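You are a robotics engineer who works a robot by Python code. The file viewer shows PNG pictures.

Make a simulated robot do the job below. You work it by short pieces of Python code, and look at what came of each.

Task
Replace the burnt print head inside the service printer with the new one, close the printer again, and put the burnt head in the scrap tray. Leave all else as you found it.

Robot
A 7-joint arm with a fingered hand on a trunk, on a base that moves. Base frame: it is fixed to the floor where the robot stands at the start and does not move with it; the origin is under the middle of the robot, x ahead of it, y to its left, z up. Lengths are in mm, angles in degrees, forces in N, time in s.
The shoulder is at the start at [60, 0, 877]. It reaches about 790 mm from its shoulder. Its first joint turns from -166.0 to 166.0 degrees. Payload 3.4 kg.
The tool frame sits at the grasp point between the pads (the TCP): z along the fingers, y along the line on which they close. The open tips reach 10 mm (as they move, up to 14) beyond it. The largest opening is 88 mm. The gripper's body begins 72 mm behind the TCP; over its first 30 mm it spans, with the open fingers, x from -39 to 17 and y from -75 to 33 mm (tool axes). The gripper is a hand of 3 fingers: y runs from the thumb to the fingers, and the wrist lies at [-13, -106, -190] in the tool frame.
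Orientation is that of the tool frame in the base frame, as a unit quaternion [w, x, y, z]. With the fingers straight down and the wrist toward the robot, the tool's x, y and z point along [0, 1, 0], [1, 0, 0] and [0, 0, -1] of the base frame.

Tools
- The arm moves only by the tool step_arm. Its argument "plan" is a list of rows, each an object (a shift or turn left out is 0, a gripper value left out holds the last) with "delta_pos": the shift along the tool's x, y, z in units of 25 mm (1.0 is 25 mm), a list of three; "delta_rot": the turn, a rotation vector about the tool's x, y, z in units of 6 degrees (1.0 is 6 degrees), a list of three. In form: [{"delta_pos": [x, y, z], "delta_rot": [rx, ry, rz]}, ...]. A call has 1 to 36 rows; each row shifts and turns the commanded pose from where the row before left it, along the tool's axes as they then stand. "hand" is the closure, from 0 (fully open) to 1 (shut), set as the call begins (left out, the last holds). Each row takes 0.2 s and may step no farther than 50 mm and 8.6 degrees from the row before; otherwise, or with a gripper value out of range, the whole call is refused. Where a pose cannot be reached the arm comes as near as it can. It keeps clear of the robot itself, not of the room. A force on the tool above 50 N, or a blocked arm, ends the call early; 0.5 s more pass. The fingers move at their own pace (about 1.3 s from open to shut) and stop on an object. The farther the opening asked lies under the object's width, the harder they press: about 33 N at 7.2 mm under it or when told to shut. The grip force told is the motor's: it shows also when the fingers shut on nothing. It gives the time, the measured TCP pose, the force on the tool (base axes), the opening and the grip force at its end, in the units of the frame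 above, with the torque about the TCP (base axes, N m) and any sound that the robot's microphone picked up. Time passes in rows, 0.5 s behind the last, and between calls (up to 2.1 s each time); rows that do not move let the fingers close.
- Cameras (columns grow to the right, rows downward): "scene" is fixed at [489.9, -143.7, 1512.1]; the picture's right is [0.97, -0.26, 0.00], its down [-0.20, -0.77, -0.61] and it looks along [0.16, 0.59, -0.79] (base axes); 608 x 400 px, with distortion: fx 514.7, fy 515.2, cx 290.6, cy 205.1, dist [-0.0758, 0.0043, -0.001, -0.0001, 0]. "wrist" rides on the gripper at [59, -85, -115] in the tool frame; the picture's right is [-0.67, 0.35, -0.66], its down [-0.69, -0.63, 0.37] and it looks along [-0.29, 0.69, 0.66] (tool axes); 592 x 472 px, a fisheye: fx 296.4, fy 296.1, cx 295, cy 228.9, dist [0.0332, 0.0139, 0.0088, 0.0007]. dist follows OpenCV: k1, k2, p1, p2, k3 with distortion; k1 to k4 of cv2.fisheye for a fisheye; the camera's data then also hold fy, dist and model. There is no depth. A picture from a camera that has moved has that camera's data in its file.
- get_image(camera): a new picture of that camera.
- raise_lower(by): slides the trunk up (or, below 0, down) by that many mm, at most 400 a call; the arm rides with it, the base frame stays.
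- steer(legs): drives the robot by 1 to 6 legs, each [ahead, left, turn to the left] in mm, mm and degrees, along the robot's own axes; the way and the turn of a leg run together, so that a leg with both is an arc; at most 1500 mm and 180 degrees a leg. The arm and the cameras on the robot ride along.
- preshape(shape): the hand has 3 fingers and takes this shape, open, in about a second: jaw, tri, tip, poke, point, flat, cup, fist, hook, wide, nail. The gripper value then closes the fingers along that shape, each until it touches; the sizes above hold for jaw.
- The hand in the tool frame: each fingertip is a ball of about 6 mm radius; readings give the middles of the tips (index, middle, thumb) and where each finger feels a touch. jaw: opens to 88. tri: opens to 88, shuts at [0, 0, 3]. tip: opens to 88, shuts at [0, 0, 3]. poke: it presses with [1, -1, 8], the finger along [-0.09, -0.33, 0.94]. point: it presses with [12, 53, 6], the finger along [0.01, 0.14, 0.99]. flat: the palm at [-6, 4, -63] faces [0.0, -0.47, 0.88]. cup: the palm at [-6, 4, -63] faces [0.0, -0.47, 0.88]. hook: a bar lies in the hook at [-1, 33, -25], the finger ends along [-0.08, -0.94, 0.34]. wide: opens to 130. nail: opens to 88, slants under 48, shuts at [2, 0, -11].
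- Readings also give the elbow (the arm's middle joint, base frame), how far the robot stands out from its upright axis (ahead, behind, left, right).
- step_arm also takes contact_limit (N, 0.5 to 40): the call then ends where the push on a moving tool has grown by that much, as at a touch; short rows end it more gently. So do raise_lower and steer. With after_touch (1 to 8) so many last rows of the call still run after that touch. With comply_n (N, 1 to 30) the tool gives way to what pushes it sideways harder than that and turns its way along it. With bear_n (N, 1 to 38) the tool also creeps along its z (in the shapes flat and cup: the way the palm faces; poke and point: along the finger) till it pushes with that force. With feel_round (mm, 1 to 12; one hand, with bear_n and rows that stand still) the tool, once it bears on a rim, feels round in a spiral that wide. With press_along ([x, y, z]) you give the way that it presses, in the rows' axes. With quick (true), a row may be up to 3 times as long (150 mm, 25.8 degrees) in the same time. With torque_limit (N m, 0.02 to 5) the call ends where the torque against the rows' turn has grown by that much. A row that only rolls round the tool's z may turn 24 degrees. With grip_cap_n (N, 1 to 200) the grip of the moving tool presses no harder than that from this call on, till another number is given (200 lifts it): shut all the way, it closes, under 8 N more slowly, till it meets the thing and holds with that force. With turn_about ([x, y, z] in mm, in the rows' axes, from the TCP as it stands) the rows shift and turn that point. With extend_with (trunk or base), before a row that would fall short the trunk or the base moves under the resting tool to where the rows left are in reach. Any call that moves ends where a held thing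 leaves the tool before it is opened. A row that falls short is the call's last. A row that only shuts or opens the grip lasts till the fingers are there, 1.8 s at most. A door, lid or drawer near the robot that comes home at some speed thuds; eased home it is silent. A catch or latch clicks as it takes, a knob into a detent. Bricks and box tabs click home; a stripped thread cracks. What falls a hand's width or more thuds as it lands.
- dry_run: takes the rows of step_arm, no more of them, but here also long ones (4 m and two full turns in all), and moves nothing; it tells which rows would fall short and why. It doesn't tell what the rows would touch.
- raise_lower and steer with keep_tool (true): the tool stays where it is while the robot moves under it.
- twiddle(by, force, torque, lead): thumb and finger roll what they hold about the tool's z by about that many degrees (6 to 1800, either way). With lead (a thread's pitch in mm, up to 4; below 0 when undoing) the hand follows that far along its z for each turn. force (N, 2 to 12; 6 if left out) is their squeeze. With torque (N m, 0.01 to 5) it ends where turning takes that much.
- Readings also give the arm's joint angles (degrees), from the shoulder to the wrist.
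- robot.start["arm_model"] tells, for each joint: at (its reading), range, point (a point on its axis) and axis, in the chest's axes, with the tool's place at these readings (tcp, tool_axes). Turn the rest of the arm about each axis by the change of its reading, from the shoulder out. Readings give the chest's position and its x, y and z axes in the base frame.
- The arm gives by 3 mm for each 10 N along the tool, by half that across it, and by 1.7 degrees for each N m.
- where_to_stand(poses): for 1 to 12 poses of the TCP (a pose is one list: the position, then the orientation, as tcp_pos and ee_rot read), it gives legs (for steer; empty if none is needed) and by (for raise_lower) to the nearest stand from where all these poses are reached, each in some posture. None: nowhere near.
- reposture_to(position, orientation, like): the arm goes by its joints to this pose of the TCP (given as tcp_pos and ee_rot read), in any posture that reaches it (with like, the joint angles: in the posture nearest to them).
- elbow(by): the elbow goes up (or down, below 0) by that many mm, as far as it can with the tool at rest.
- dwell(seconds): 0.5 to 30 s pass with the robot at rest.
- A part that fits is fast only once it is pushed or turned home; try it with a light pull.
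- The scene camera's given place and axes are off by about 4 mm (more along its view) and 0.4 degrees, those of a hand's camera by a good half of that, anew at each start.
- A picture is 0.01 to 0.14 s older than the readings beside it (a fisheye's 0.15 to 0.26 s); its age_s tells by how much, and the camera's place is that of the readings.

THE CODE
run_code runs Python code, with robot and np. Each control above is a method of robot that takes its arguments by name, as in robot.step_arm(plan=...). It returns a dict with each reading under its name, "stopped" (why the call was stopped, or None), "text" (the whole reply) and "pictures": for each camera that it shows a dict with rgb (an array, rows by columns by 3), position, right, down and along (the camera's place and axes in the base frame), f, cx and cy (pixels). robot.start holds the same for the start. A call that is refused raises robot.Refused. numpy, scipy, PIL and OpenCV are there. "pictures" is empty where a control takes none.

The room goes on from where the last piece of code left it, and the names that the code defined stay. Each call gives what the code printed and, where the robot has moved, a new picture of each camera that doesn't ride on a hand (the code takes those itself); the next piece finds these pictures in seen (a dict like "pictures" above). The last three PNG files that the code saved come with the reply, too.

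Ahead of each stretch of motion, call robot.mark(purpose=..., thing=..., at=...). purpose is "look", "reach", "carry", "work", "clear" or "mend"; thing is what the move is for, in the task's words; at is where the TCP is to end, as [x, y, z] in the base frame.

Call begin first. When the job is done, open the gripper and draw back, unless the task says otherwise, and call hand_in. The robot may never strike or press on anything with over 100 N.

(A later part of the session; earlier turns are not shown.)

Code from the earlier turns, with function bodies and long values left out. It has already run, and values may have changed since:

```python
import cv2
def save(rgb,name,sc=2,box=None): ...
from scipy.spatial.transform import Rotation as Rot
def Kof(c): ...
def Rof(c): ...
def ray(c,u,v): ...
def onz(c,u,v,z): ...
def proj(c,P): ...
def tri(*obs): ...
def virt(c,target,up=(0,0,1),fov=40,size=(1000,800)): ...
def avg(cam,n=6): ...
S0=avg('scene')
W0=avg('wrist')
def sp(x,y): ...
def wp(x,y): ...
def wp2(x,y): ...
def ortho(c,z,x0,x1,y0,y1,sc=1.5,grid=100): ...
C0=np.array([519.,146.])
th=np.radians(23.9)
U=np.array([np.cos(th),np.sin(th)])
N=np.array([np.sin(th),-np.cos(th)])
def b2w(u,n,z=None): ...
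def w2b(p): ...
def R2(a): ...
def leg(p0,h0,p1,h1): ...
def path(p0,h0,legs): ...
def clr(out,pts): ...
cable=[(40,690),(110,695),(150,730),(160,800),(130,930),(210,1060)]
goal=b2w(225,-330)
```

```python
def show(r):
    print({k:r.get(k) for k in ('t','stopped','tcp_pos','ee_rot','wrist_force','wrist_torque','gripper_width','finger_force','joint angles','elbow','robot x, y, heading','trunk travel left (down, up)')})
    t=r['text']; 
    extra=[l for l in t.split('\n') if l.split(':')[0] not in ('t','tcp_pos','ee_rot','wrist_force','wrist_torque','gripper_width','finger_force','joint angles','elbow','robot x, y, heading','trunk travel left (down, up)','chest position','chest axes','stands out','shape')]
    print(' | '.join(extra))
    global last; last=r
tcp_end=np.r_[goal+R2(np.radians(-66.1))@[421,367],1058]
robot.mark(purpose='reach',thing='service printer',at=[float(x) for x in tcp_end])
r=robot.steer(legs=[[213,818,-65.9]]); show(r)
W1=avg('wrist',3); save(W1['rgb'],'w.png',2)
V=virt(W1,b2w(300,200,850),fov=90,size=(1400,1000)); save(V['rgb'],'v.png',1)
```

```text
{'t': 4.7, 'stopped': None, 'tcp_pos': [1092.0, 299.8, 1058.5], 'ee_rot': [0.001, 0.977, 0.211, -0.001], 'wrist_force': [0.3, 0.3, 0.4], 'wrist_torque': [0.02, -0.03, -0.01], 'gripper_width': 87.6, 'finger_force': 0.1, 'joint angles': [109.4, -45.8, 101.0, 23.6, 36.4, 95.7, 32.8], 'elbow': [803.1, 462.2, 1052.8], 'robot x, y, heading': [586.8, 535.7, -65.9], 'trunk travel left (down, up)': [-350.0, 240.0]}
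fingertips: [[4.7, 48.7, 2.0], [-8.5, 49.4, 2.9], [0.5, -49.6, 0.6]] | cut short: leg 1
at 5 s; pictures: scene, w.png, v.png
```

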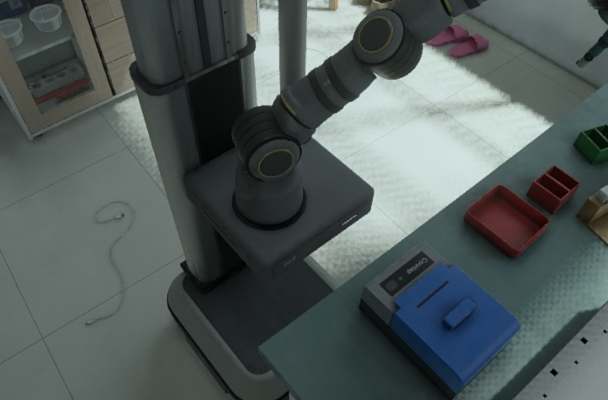

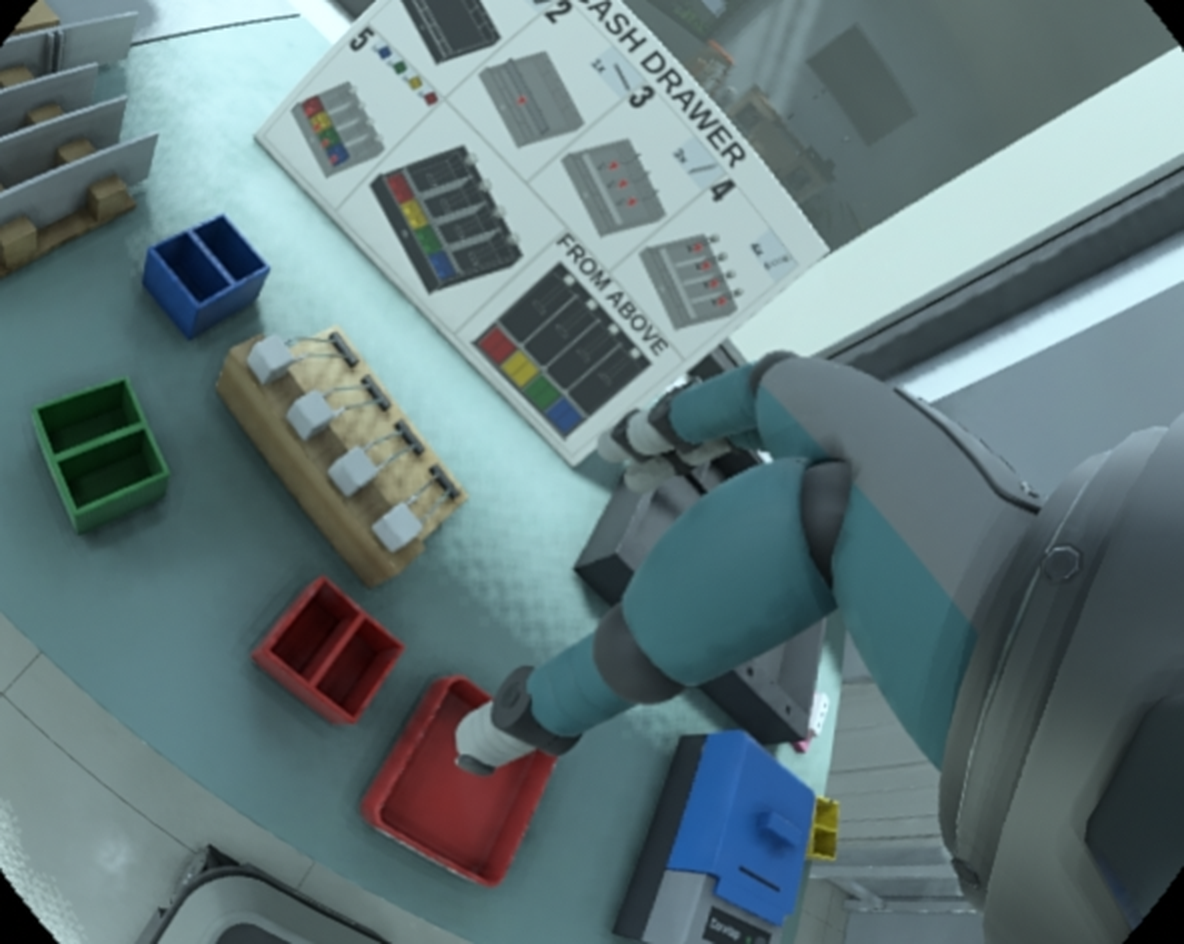

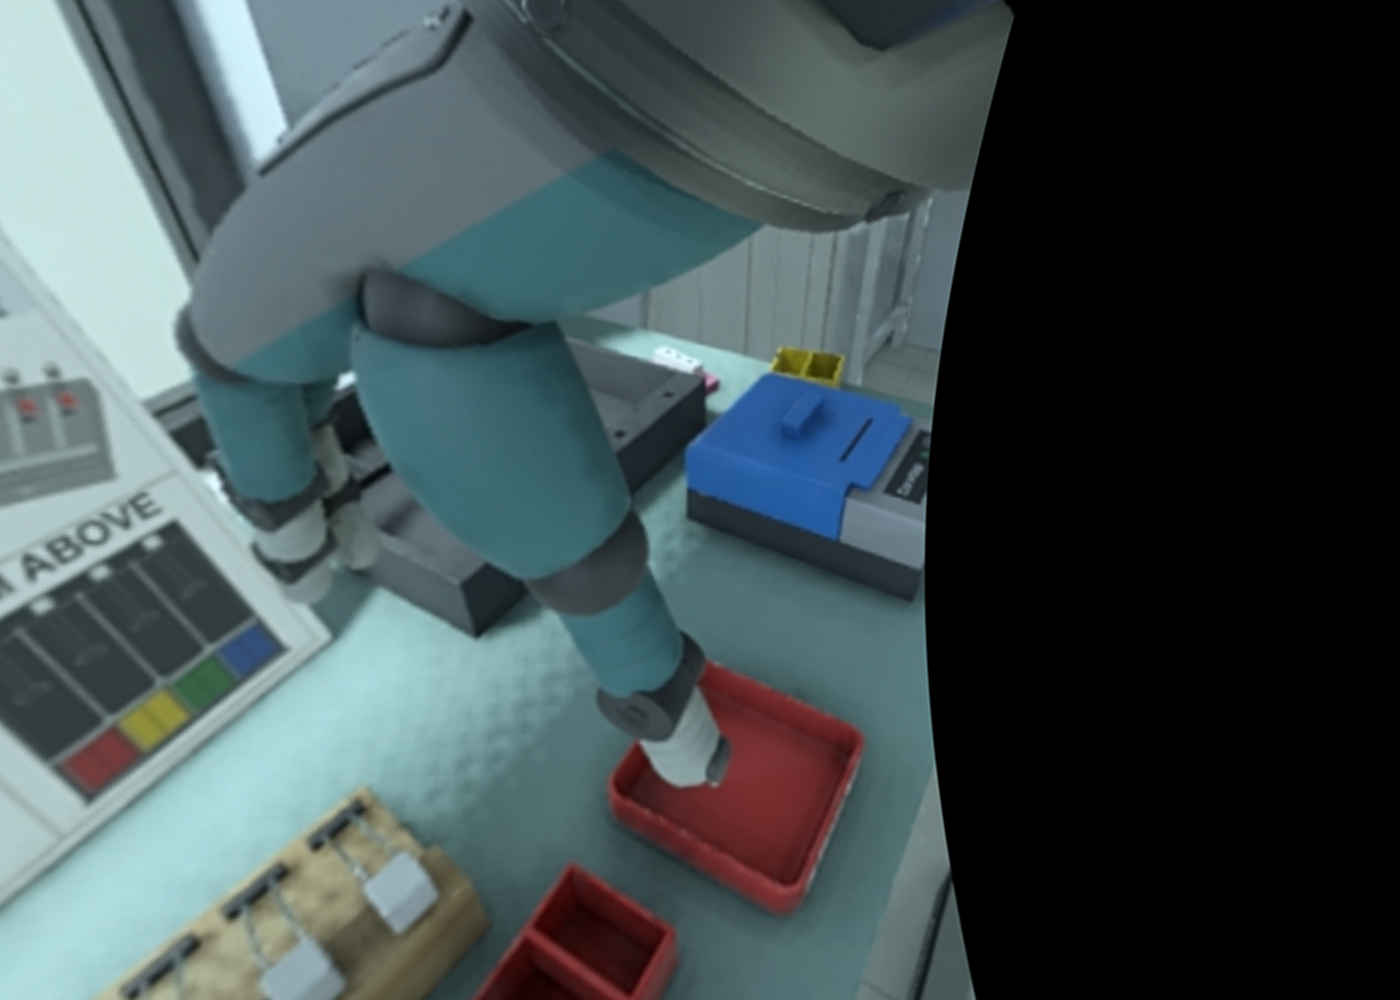

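```python
print(r['text'])
V1=virt(W1,b2w(225,130,840),fov=42,size=(1200,1000)); save(V1['rgb'],'v.png',1)
VS=virt(S0,b2w(225,130,840),up=np.r_[N,0],fov=26,size=(1200,1100)); save(VS['rgb'],'vs.png',1)
V2=virt(W1,b2w(90,330,820),fov=20,size=(1000,800)); save(V2['rgb'],'v2.png',1)
```

```text
t: 4.7
tcp_pos: [1092.0, 299.8, 1058.5]
ee_rot: [0.001, 0.977, 0.211, -0.001]
wrist_force: [0.3, 0.3, 0.4]
wrist_torque: [0.02, -0.03, -0.01]
gripper_width: 87.6
finger_force: 0.1
shape: jaw
fingertips: [[4.7, 48.7, 2.0], [-8.5, 49.4, 2.9], [0.5, -49.6, 0.6]]
joint angles: [109.4, -45.8, 101.0, 23.6, 36.4, 95.7, 32.8]
elbow: [803.1, 462.2, 1052.8]
trunk travel left (down, up): [-350.0, 240.0]
robot x, y, heading: [586.8, 535.7, -65.9]
stands out: [486.0, 256.0, 444.0, 266.0]
chest position: [583.3, 535.1, 876.4]
chest axes: [[0.4123, -0.911, 0.0004], [0.911, 0.4123, -0.0013], [0.001, 0.0009, 1.0]]
cut short: leg 1
at 5 s; pictures: v.png, vs.png, v2.png
```

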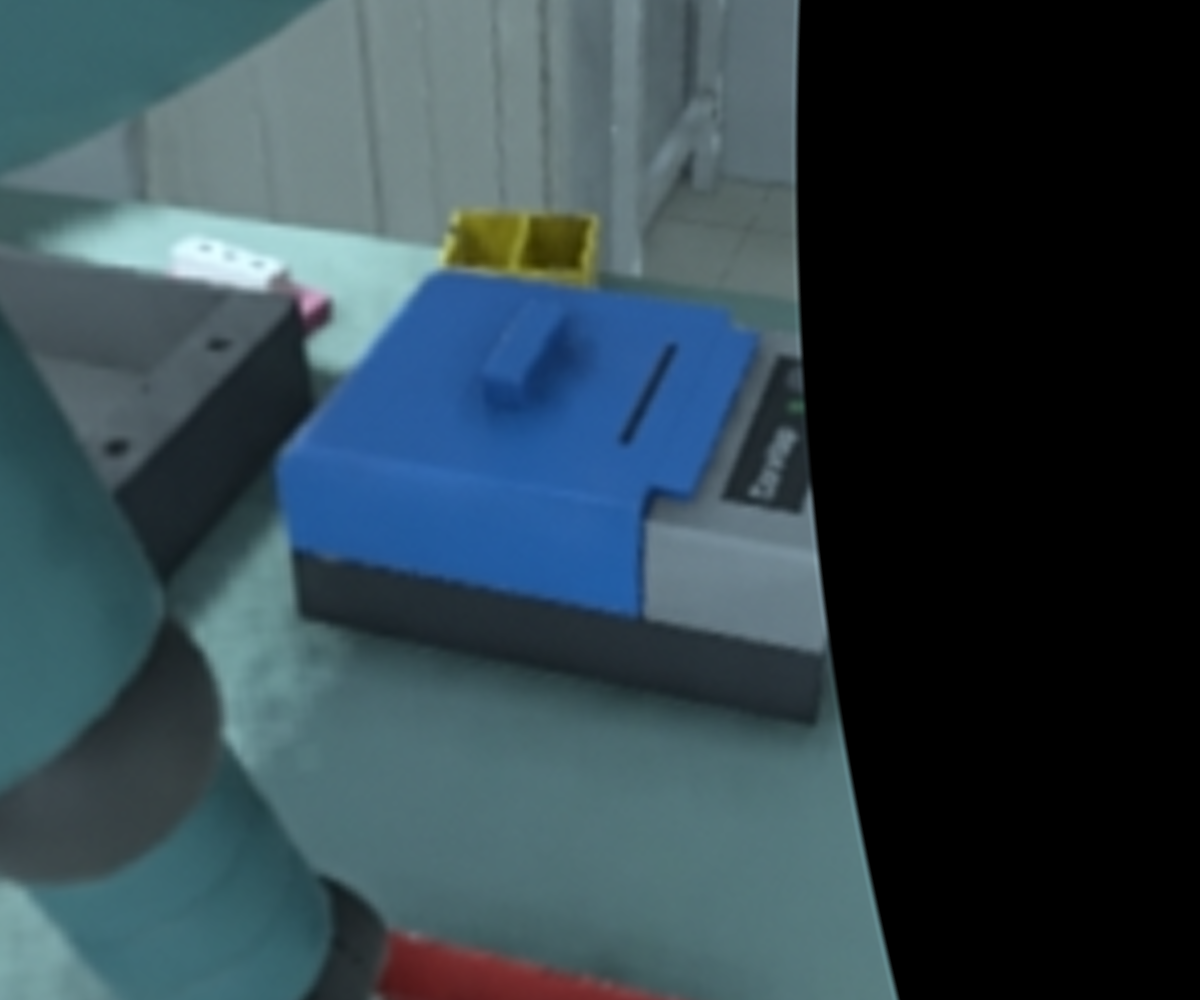

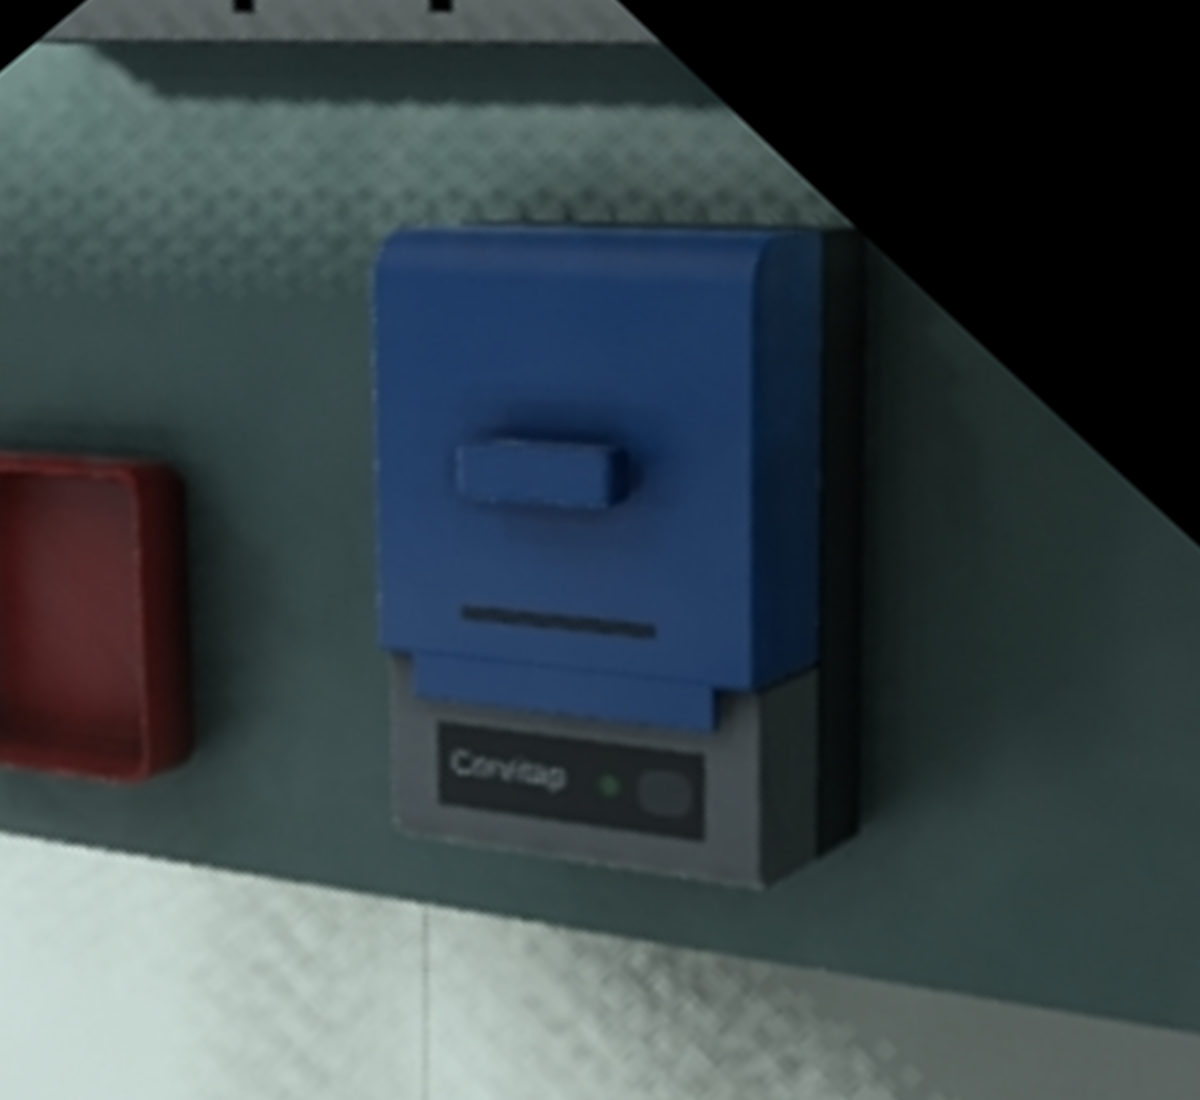

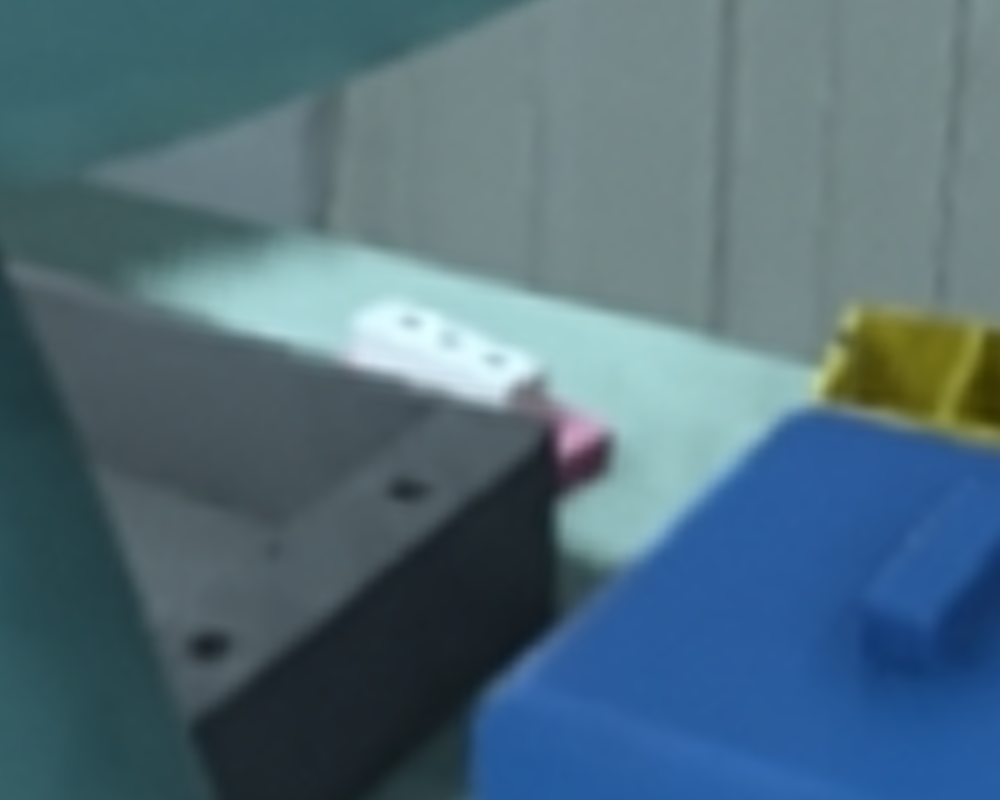

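```python
def T(name,*obs):
    p,e=tri(*obs); print(name,p,'bench',w2b(p),e); return p
T('slotL',(V1,624,444),(VS,461,612))
T('slotR',(V1,674,344),(VS,656,632))
T('lid FL',(V1,648,488),(VS,382,648))
T('lid FR',(V1,731,312),(VS,752,690))
T('tab FL',(V1,694,493),(VS,415,695))
T('tab FR',(V1,759,333),(VS,714,731))
T('grip FL',(V1,521,381),(VS,459,497))
T('grip BL',(V1,482,375),(VS,459,440))
T('grip FR',(V1,566,305),(VS,611,508))
T('grip BR',(V1,529,302),(VS,611,444))
T('panel BL',(V1,722,501),(VS,438,722))
T('panel FL',(V1,802,513),(VS,438,803))
T('led',(V1,796,407),(VS,609,786))
T('newhead top',(V2,452,340),wp2(806,682))
for n,p in dict(bl=(300,617),fl=(816,724)).items(): print(n,w2b(onz(V1,*p,799)))
for n,p in dict(br=(865,230),fr=(858,832)).items(): print(n,w2b(onz(VS,*p,799)))
print('drawer',w2b(onz(W1,238.5*0+288,284,799)))
```

```text
slotL [792.2 140.6 882.3] bench [247.6 115.6 882.3] [0.4, 0.4]
slotR [733.9 114.8 882.4] bench [183.8 115.5 882.4] [0.5, 0.5]
lid FL [809.7 163.3 885.5] bench [272.8 102.  885.5] [1.6, 1.6]
lid FR [701.6 115.7 881.4] bench [154.7 101.7 881.4] [0.7, 0.7]
tab FL [796.9 172.4 880.7] bench [264.7  88.5 880.7] [0.8, 0.8]
tab FR [706.9 132.1 881.3] bench [166.2  88.9 881.3] [0.8, 0.8]
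grip FL [800.2 104.3 895.1] bench [240.2 152.  895.1] [0.3, 0.3]
grip BL [806.   90.5 894.5] bench [239.9 167.  894.5] [0.9, 0.9]
grip FR [755.2  84.  896.1] bench [190.9 152.4 896.1] [0.3, 0.3]
grip BR [761.7  69.8 894.8] bench [191.  168.  894.8] [1.6, 1.6]
panel BL [789.1 178.  875.9] bench [259.9  80.2 875.9] [0.6, 0.6]
panel FL [778.9 200.8 876.5] bench [259.8  55.2 876.5] [1.0, 1.0]
led [731.2 165.7 876.4] bench [202.   67.9 876.4] [0.6, 0.6]
newhead top [ 739.5 -133.6  831.2] bench [ 88.3 344.9 831.2] [1.5, 1.5]
bl [271. 229. 799.]
fl [270.7  41.3 799. ]
br [158.5 224.8 799. ]
fr [157.6  42.2 799. ]
drawer [447.2 292.6 799. ]
at 5 s; pictures: none, as the robot has not moved
```

```python
from scipy.interpolate import CubicSpline, PchipInterpolator
from scipy.spatial.transform import Slerp
def q2R(q): return Rot.from_quat([q[1],q[2],q[3],q[0]])
def R2q(R): q=R.as_quat(); return [float(q[3]),float(q[0]),float(q[1]),float(q[2])]
U3=np.r_[U,0];N3=np.r_[N,0];Z3=np.array([0,0,1.])
RB=Rot.from_matrix(np.c_[U3,N3,-Z3])
def ori(yaw=0,pitch=0,roll=0):
    # yaw: about world z (ccw); pitch>0: fingers point forward (+y tool)
    return Rot.from_euler('z',yaw,degrees=True)*RB*Rot.from_euler('x',-pitch,degrees=True)*Rot.from_euler('y',roll,degrees=True)
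def cur(): return np.array(last['tcp_pos'],float),q2R(last['ee_rot'])
def mkrows(wps,step=35,rstep=6,start=None,ease=True):
    p0,R0=start or cur()
    P=[p0]+[np.array(w[0],float) for w in wps]; Rs=[R0]+[w[1] for w in wps]
    s=[0]
    for i in range(1,len(P)):
        s.append(s[-1]+max(np.linalg.norm(P[i]-P[i-1])/step,np.degrees((Rs[i-1].inv()*Rs[i]).magnitude())/rstep,1e-3))
    s=np.array(s); PB=np.array([w2b(p) for p in P])
    f=PchipInterpolator(s,PB) ; sl=Slerp(s,Rot.concatenate(Rs))
    n=max(1,int(np.ceil(s[-1]+(1.2 if ease and s[-1]>2 else 0))))
    while True:
        v=np.ones(n)
        if ease and n>=4: v[0]=v[-1]=.4
        t=np.minimum(np.cumsum(v)/v.sum()*s[-1],s[-1]); rows=[];p,R=p0,R0;ok=True
        for ti in t:
            pn=b2w(*f(ti));Rn=sl(ti)
            d=R.inv().apply(pn-p);rv=np.degrees((R.inv()*Rn).as_rotvec())
            if np.linalg.norm(d)>49 or np.linalg.norm(rv)>8.4: ok=False
            rows.append({'delta_pos':[float(x) for x in d/25],'delta_rot':[float(x) for x in rv/6]});p,R=pn,Rn
        if ok: return rows
        n+=1
def mark(p,t,at): robot.mark(purpose=p,thing=t,at=[round(float(x),1) for x in at])
def st(r):
    global last; last=r
    p,R=cur(); e=(RB.inv()*R).as_rotvec(degrees=True); F=np.array(r['wrist_force'])
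    print('t',r['t'],'stopped',r['stopped'],'bench',w2b(p),'rot',e,'F(u,n,z)',np.array([F@U3,F@N3,F[2]]),'T',r['wrist_torque'],'w',r['gripper_width'],'ff',r['finger_force'],'q',r['joint angles'],'elbow',w2b(np.array(r['elbow'])),'trunk',r['trunk travel left (down, up)'])
    extra=[l for l in r['text'].split('\n') if l.split(':')[0] not in ('t','tcp_pos','ee_rot','wrist_force','wrist_torque','gripper_width','finger_force','joint angles','elbow','robot x, y, heading','trunk travel left (down, up)','chest position','chest axes','stands out','shape')]
    print('   ',' | '.join(extra)); return r
def go(wps,step=35,rstep=6,start=None,ease=True,**k):
    return st(robot.step_arm(plan=mkrows(wps,step,rstep,start,ease),**k))
def dry(wps,step=35,rstep=6,start=None):
    print(robot.dry_run(plan=mkrows(wps,step,rstep,start))['text'])
st(last)
wps=[(b2w(380,40,1000),ori(0,6)),(b2w(215,25,945),ori(0,12))]
dry(wps)
dry(wps+[(b2w(215,160,940),ori()),(b2w(215,160,892),ori())])
save(virt(W0,b2w(215,42,815),fov=12,size=(800,600))['rgb'],'v.png',1)
save(virt(W0,b2w(463,20,815),fov=12,size=(800,600))['rgb'],'v2.png',1)
```

```text
t 4.7 stopped None bench [ 586.2   91.5 1058.5] rot [-0.1 -0.1 -0.5] F(u,n,z) [ 0.4 -0.2  0.4] T [0.02, -0.03, -0.01] w 87.6 ff 0.1 q [109.4, -45.8, 101.0, 23.6, 36.4, 95.7, 32.8] elbow [ 387.8 -174.  1052.8] trunk [-350.0, 240.0]
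    fingertips: [[4.7, 48.7, 2.0], [-8.5, 49.4, 2.9], [0.5, -49.6, 0.6]] | cut short: leg 1
every row is in reach
fingertips at the last pose, as now bent (base frame): [[749.0, 168.0, 953.0], [737.0, 161.0, 952.0], [705.0, 254.0, 933.0]]
every row is in reach
fingertips at the last pose, as now bent (base frame): [[804.0, 44.0, 889.0], [792.0, 37.0, 888.0], [759.0, 132.0, 890.0]]
at 5 s; pictures: scene, v.png, v2.png
```

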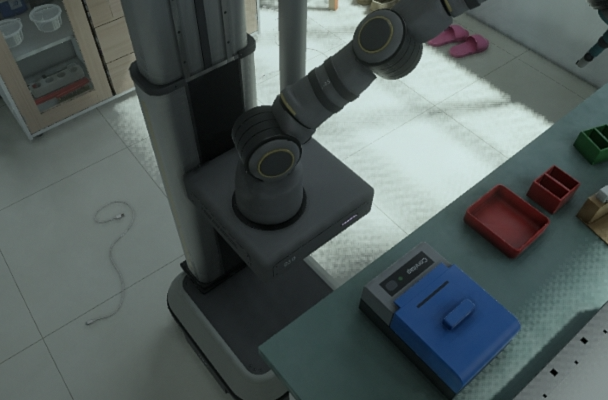

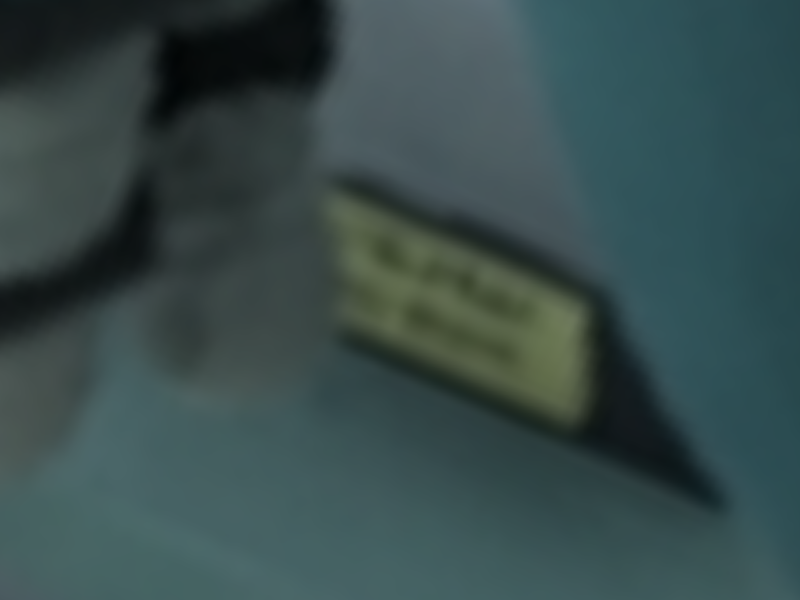

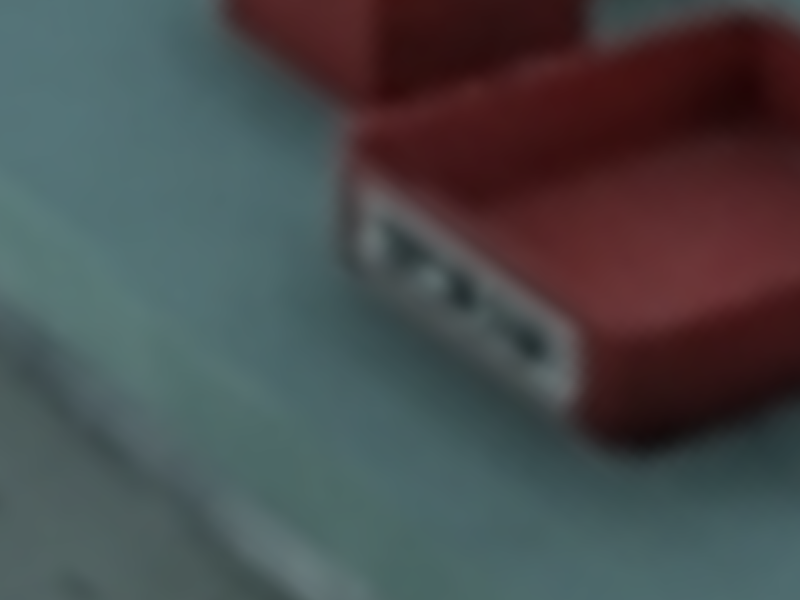

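```python
mark('reach','service printer cover',b2w(215,25,945))
go(wps,step=42)
W2=avg('wrist',4); save(W2['rgb'],'w.png',2)
save(virt(W2,b2w(215,42,815),fov=30,size=(900,600))['rgb'],'v.png',1)
save(virt(W2,b2w(463,25,815),fov=30,size=(900,600))['rgb'],'v2.png',1)
```

```text
t 8.7 stopped None bench [214.9  24.8 947.3] rot [-11.9   0.2  -0.1] F(u,n,z) [ 0.1  0.2 -0.2] T [0.03, 0.01, -0.03] w 87.6 ff 0.1 q [73.9, -61.9, 31.0, 136.6, 66.9, 70.6, -55.9] elbow [ 428.9 -313.4 1024.3] trunk [-350.0, 240.0]
    fingertips: [[4.7, 48.7, 2.0], [-8.5, 49.4, 2.9], [0.5, -49.6, 0.6]] | joints allow a turn about the tool's z of: [190.0, 0.0]
at 9 s; pictures: scene, w.png, v.png, v2.png
```

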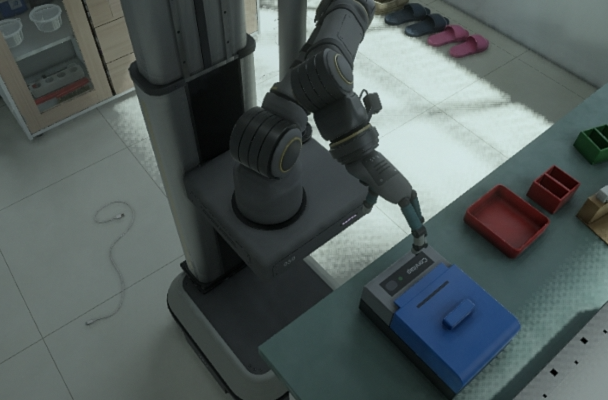

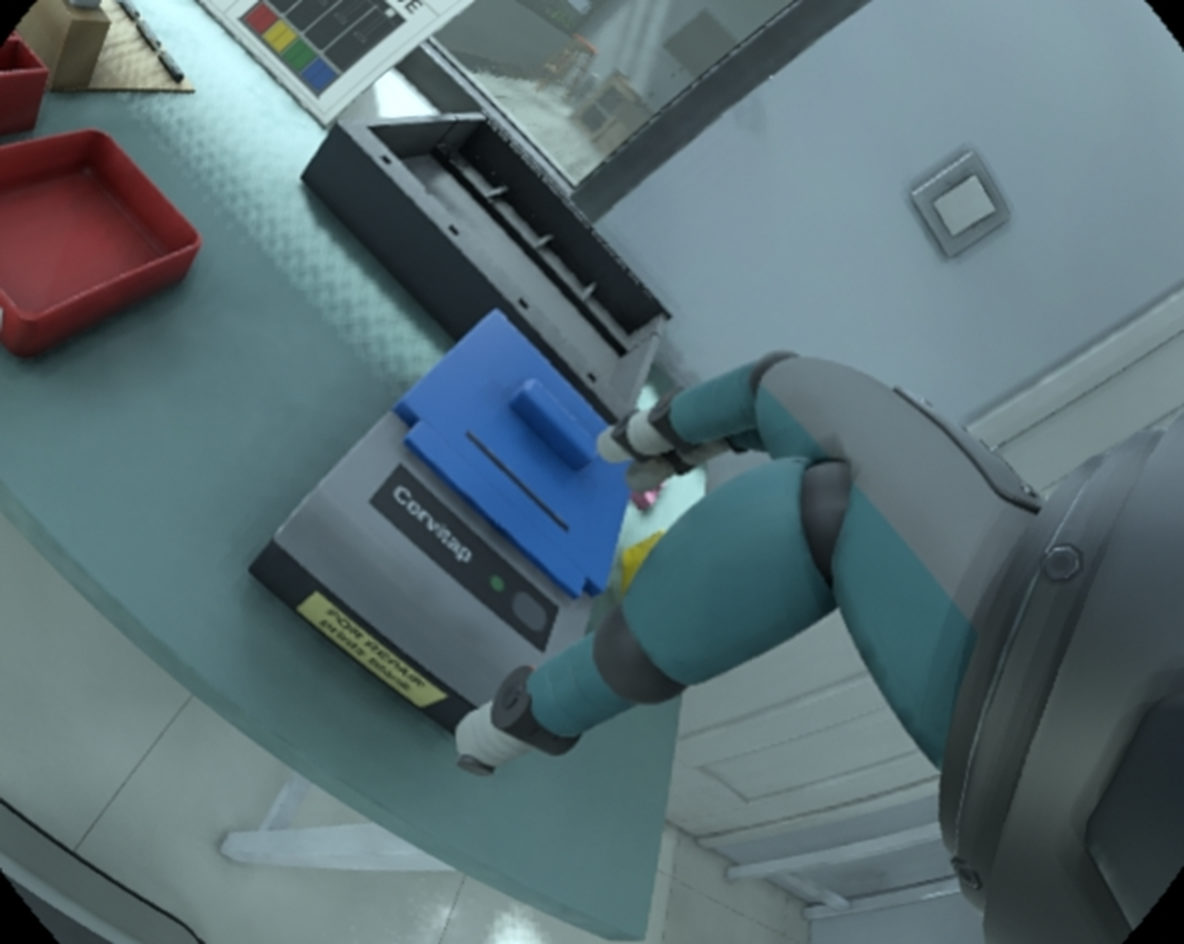

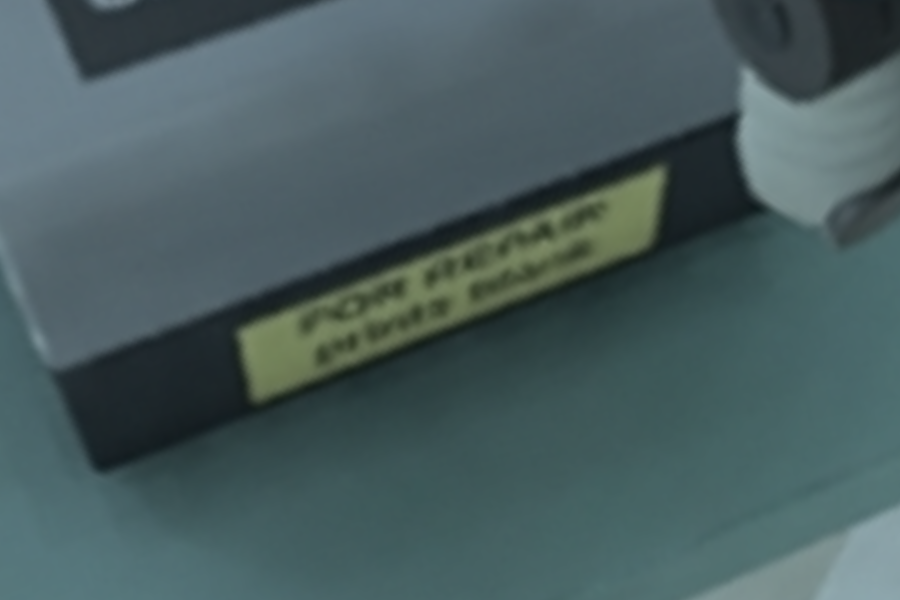

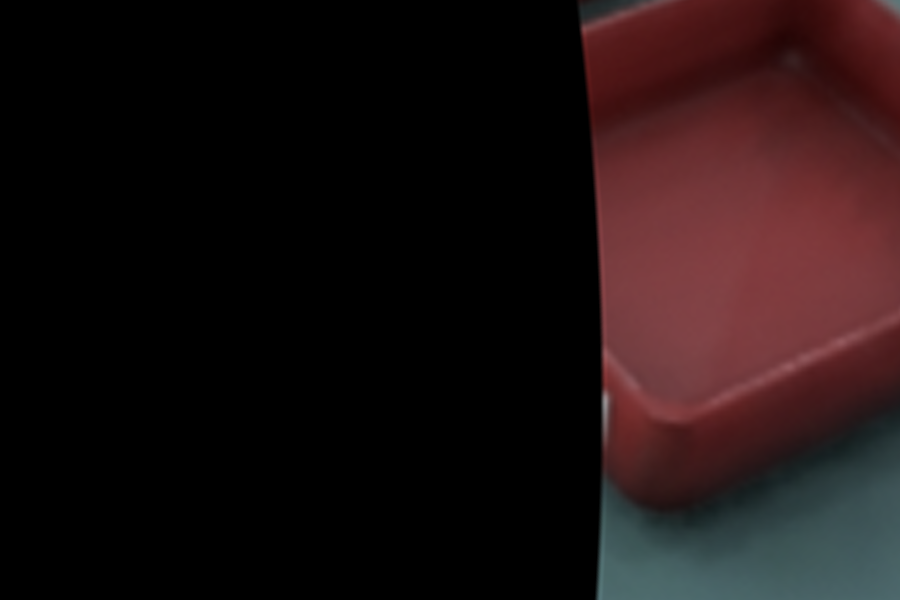

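```python
V3=virt(W2,b2w(215,130,880),up=N3,fov=45,size=(1200,900)); save(V3['rgb'],'v.png',1)
def dots(c,pts,name,sc=1):
    im=c['rgb'].copy()
    for p in proj(c,[b2w(*q) for q in pts]): cv2.drawMarker(im,(int(round(p[0])),int(round(p[1]))),(255,0,0),0,9)
    save(im,name,sc)
dots(V3,[(247.6,115.6,882.3),(183.8,115.5,882.4),(264.7,88.5,881),(166.2,88.9,881),(240.2,152,895),(240,167.5,895),(191,152,895),(191,167.5,895),(259.9,80.2,876),(259.8,55.2,876),(202,67.9,876.4)],'v.png')
```

```text
at 9 s; pictures: v.png
```

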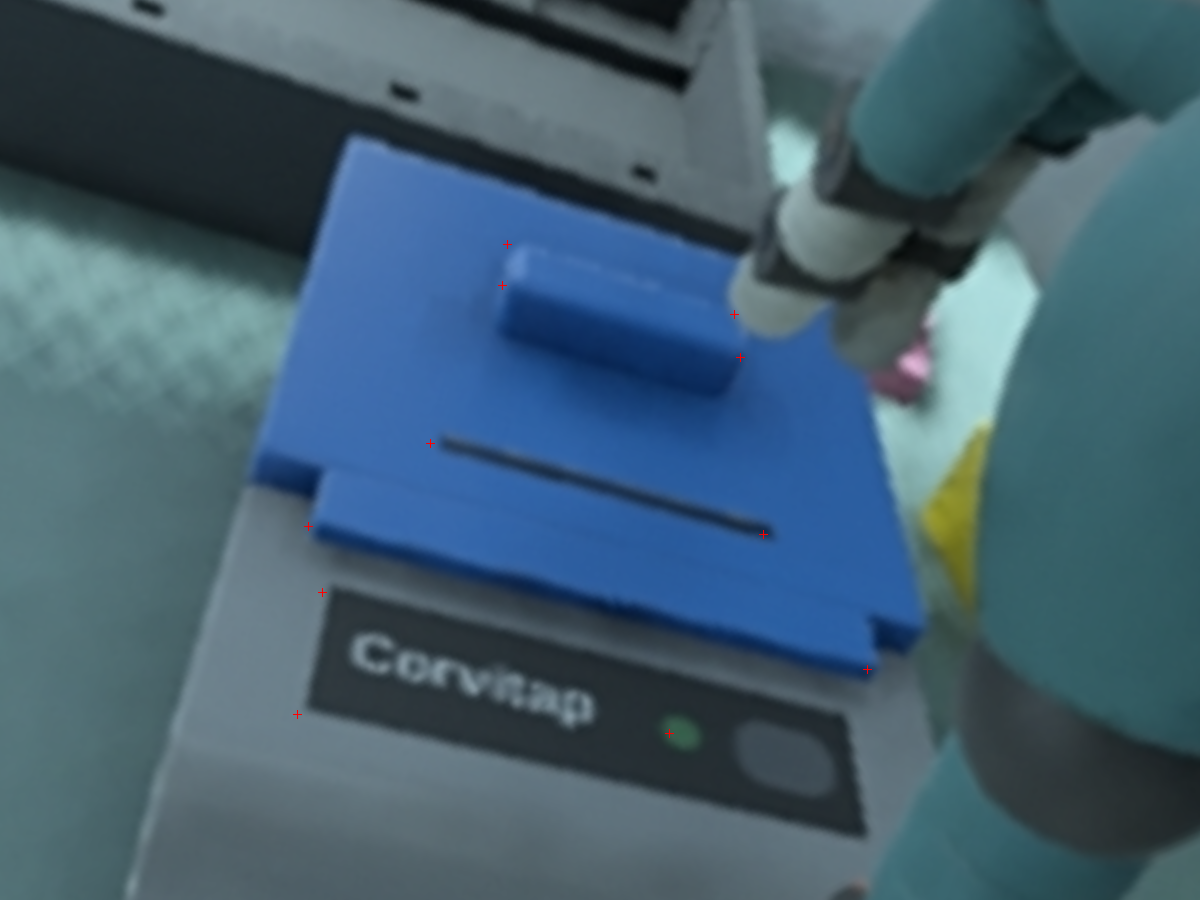

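```python
mark('reach','service printer cover',b2w(215,160,892))
go([(b2w(215,110,940),ori(0,4)),(b2w(215,160,915),ori())],step=30,hand=0.55)
W3=avg('wrist',4); save(W3['rgb'],'w.png',2)
V4=virt(W3,b2w(215,160,895),up=N3,fov=60,size=(1200,900))
dots(V4,[(247.6,115.6,882.3),(183.8,115.5,882.4),(264.7,88.5,881),(166.2,88.9,881),(240.2,152,895),(240,167.5,895),(191,152,895),(191,167.5,895),(259.9,80.2,876),(259.8,55.2,876),(202,67.9,876.4)],'v.png')
```

```text
t 10.6 stopped None bench [213.2 158.8 913.9] rot [-0.3 -0.2 -0. ] F(u,n,z) [0.8 0.  0.5] T [0.03, -0.01, 0.0] w 40.0 ff 0.0 q [101.6, -42.6, 69.5, 107.9, 64.5, 61.5, -44.6] elbow [ 374.4 -203.  1077.7] trunk [-350.0, 240.0]
    fingertips: [[5.3, 26.0, 2.5], [-8.7, 26.0, 2.6], [-0.3, -26.4, 2.0]] | joints allow a turn about the tool's z of: [120.0, -100.0]
at 11 s; pictures: scene, w.png, v.png
```

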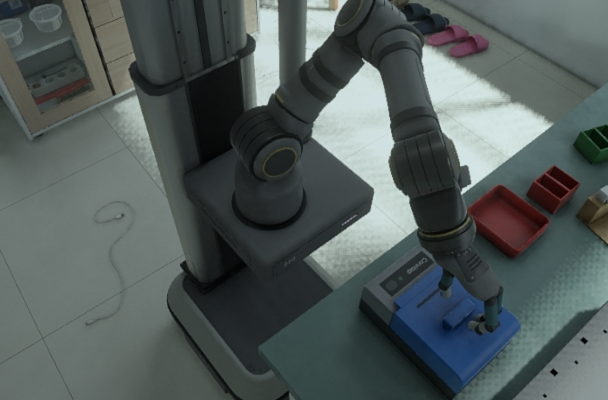

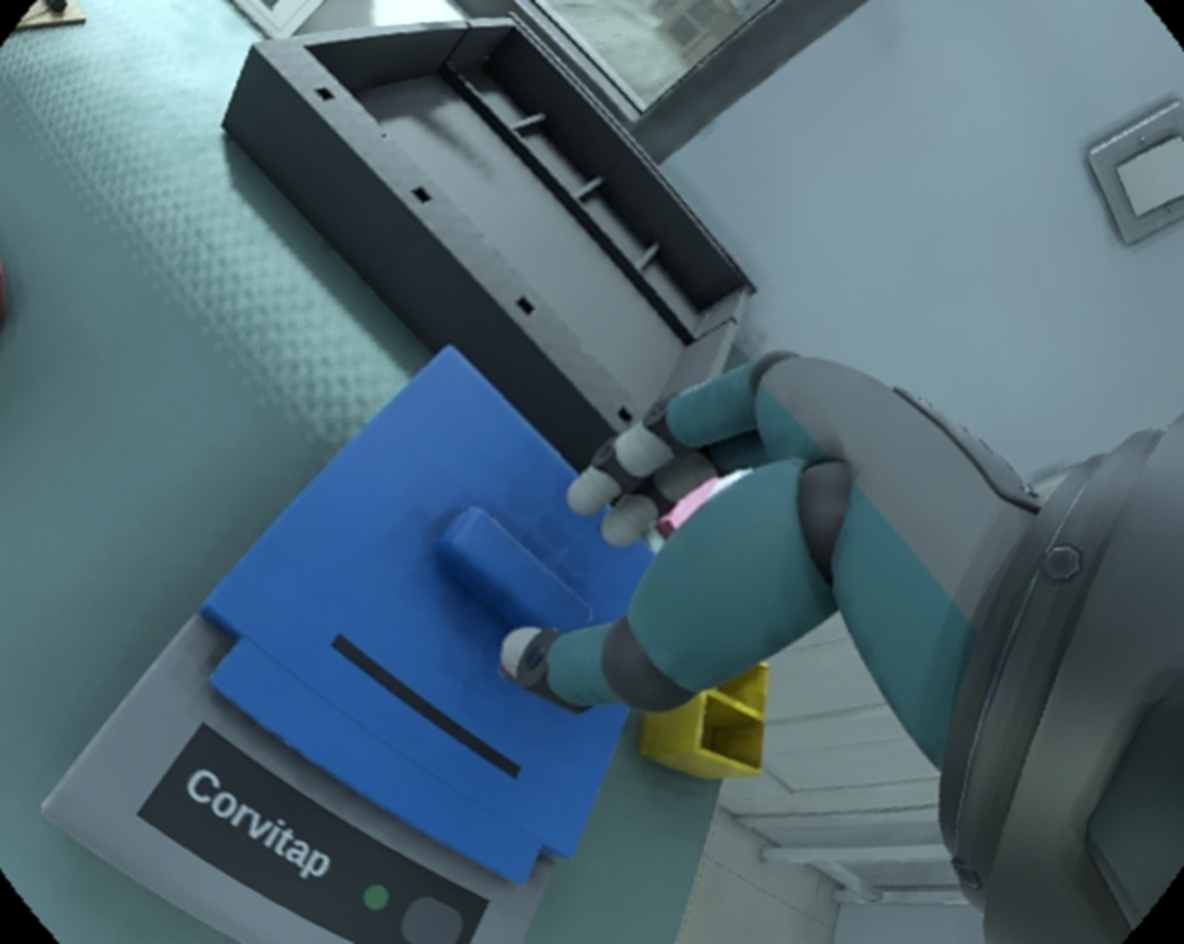

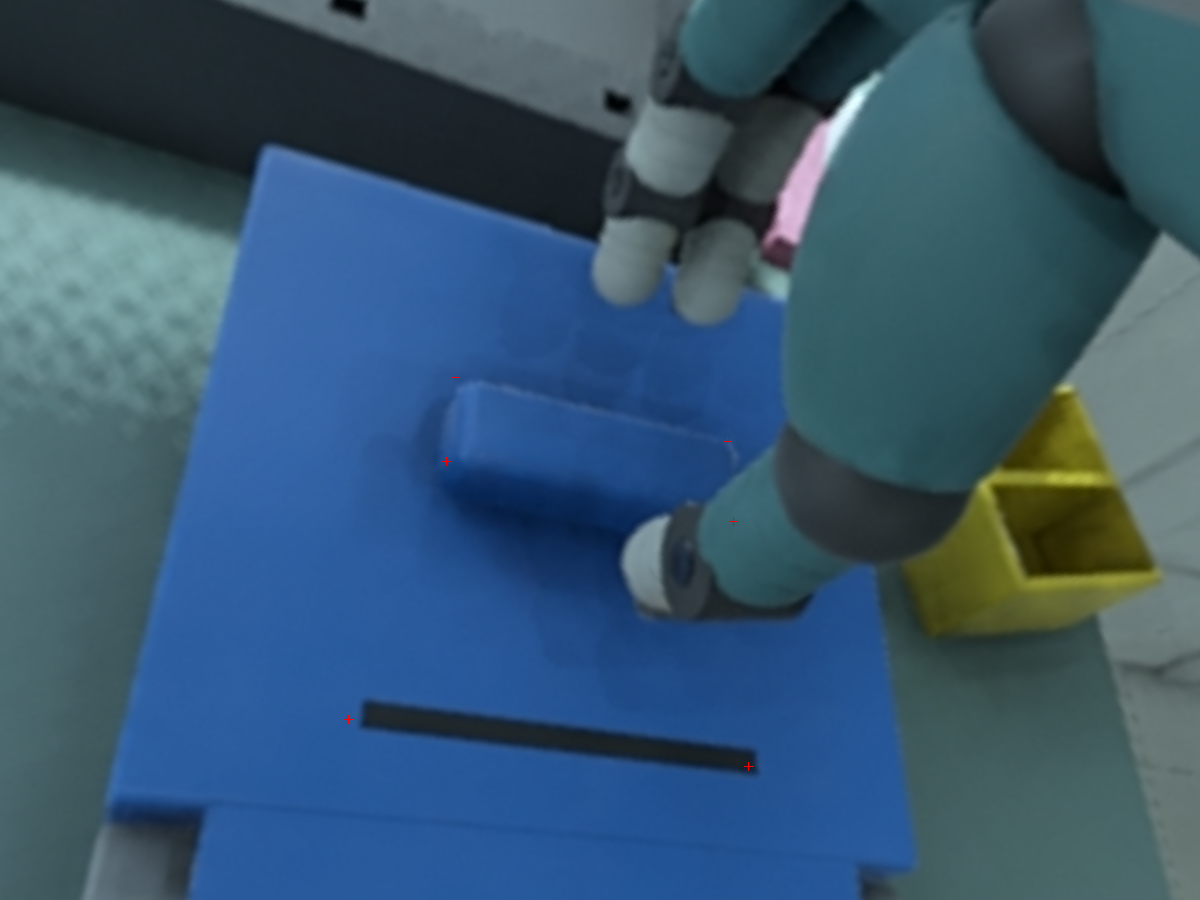

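```python
T('slotL',(V1,624,444),(V3,441,441),(V4,362,714))
T('slotR',(V1,674,344),(V3,774,531),(V4,757,762))
T('slotL',(V3,441,441),(V4,362,714),(VS,461,612))
T('slotR',(V3,774,531),(V4,757,762),(VS,656,632))
T('lidBL',(V3,351,137),(V4,265,147))
T('lidFL',(V3,257,453),(V4,109,798))
T('lidFR',(V3,923,629),(V4,915,866))
T('gripBL',(V3,516,245),(V4,467,381))
for p in [(467,381),(737,443),(445,455)]: print(w2b(onz(V4,*p,895)))
for p in [(643*1,752),(705,779),(760,773)]: print('yellow',w2b(onz(W3,p[0]/2,p[1]/2,799)),w2b(onz(W3,p[0]/2,p[1]/2,845)))
print(w2b(onz(V4,930,637,799)),w2b(onz(V4,905,565,799)),w2b(onz(V4,1085,620,799)))
```

```text
slotL [790.9 139.3 881.9] bench [245.9 116.3 881.9] [1.0, 0.7, 0.3]
slotR [732.5 113.8 882.5] bench [182.2 116.  882.5] [1.1, 0.8, 0.3]
slotL [791.1 139.6 883.5] bench [246.2 116.1 883.5] [0.6, 0.2, 0.7]
slotR [733.1 114.  883.8] bench [182.7 116.  883.8] [0.6, 0.1, 0.6]
lidBL [859.2  57.6 879.8] bench [275.2 218.6 879.8] [0.0, 0.0]
lidFL [812.5 163.7 880.8] bench [275.5 102.8 880.8] [0.0, 0.0]
lidFR [700.1 114.  881.3] bench [152.7 102.6 881.3] [0.1, 0.1]
gripBL [804.4  90.2 895.8] bench [238.3 166.6 895.8] [0.1, 0.1]
[237.9 167.2 895. ]
[188.9 167.7 895. ]
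[240.4 153.  895. ]
yellow [ 64.3 186.9 799. ] [106.2 164.  845. ]
yellow [ 10.6 195.5 799. ] [ 63.3 170.9 845. ]
yellow [-41.2 222.5 799. ] [ 22.  192.4 845. ]
[ 67.1 184.  799. ] [ 72.  206.3 799. ] [  1.7 199.7 799. ]
at 11 s; pictures: none, as the robot has not moved
```

```python
go([(b2w(215,160,892),ori())],step=8,contact_limit=5)
mark('work','service printer cover',b2w(215,160,892))
Z0={'delta_pos':[0,0,0],'delta_rot':[0,0,0]}
st(robot.step_arm(plan=[Z0]*3,hand=1.0,grip_cap_n=22))
W4=avg('wrist',2); save(W4['rgb'],'w.png',2)
```

```text
t 12.1 stopped None bench [215.1 161.1 891.9] rot [ 0.1  0.1 -0. ] F(u,n,z) [0.4 0.2 2.9] T [-0.05, -0.07, -0.02] w 40.0 ff 0.1 q [102.3, -43.4, 72.1, 110.5, 66.9, 59.2, -46.5] elbow [ 378.1 -202.4 1071.4] trunk [-350.0, 240.0]
    fingertips: [[5.1, 25.2, 3.7], [-8.7, 26.0, 2.6], [-0.3, -26.4, 2.0]] | touch: [[7.8, 26.2, 10.4], -, -] | joints allow a turn about the tool's z of: [120.0, -100.0]
t 13.8 stopped None bench [215.1 159.8 892.6] rot [ 0.1  0.1 -0. ] F(u,n,z) [-0.1  1.3  5.9] T [-0.04, -0.09, 0.01] w 7.8 ff 15.9 q [102.4, -43.4, 72.1, 110.2, 66.8, 59.4, -46.3] elbow [ 377.3 -203.2 1072.6] trunk [-350.0, 240.0]
    mean force: [0.32, -0.93, 3.62] | fingertips: [[4.0, 8.9, 3.6], [-9.2, 11.9, 3.1], [0.0, -14.4, 3.6]] | touch: [[7.4, 9.1, 7.9], -, [-0.5, -9.7, 3.0]] | joints allow a turn about the tool's z of: [120.0, -100.0]
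at 14 s; pictures: scene, w.png
```

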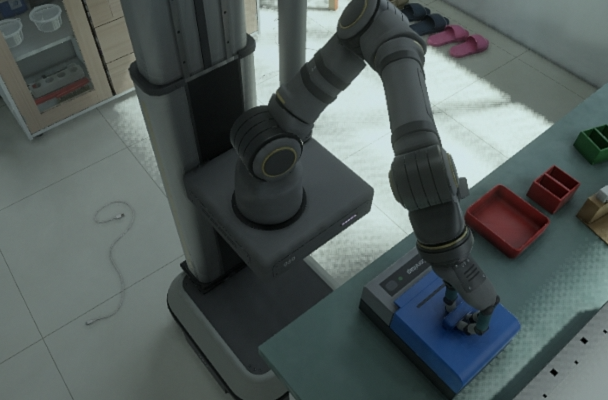

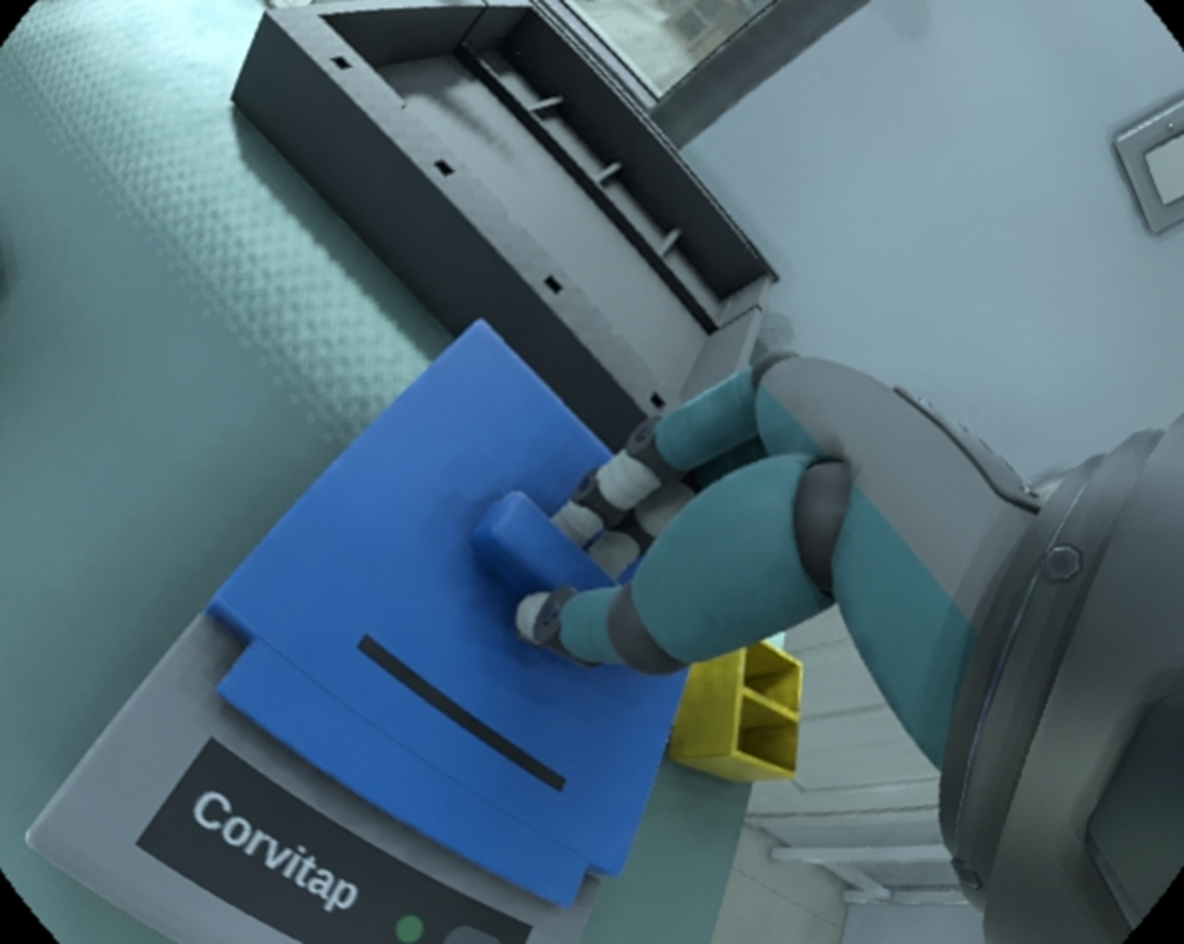

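```python
def rel(du=0,dn=0,dz=0,n=1,**k):
    p,R=cur(); d=R.inv().apply(du*U3+dn*N3+dz*Z3)/25/n
    return st(robot.step_arm(plan=[{'delta_pos':[float(x) for x in d],'delta_rot':[0,0,0]}]*n,**k))
mark('work','service printer cover',b2w(215,160,902))
rel(dz=10,n=4,contact_limit=14)
W5=avg('wrist',2); save(W5['rgb'],'w.png',2)
```

```text
t 15.4 stopped None bench [216.8 162.  900.6] rot [ 0.1  0.1 -0. ] F(u,n,z) [ 1.  -0.  -1.6] T [0.03, 0.0, -0.02] w 5.6 ff 21.5 q [102.2, -43.3, 71.2, 109.0, 65.8, 60.4, -45.2] elbow [ 377.7 -202.5 1073.4] trunk [-350.0, 240.0]
    fingertips: [[5.9, 8.9, 4.6], [-9.2, 9.2, 3.8], [0.2, -12.8, 2.9]] | touch: [[5.9, 6.6, 3.9], [-8.6, 6.4, 3.7], [-0.1, -10.2, 3.5]] | joints allow a turn about the tool's z of: [120.0, -100.0] | heard: pop
at 15 s; pictures: scene, w.png
```

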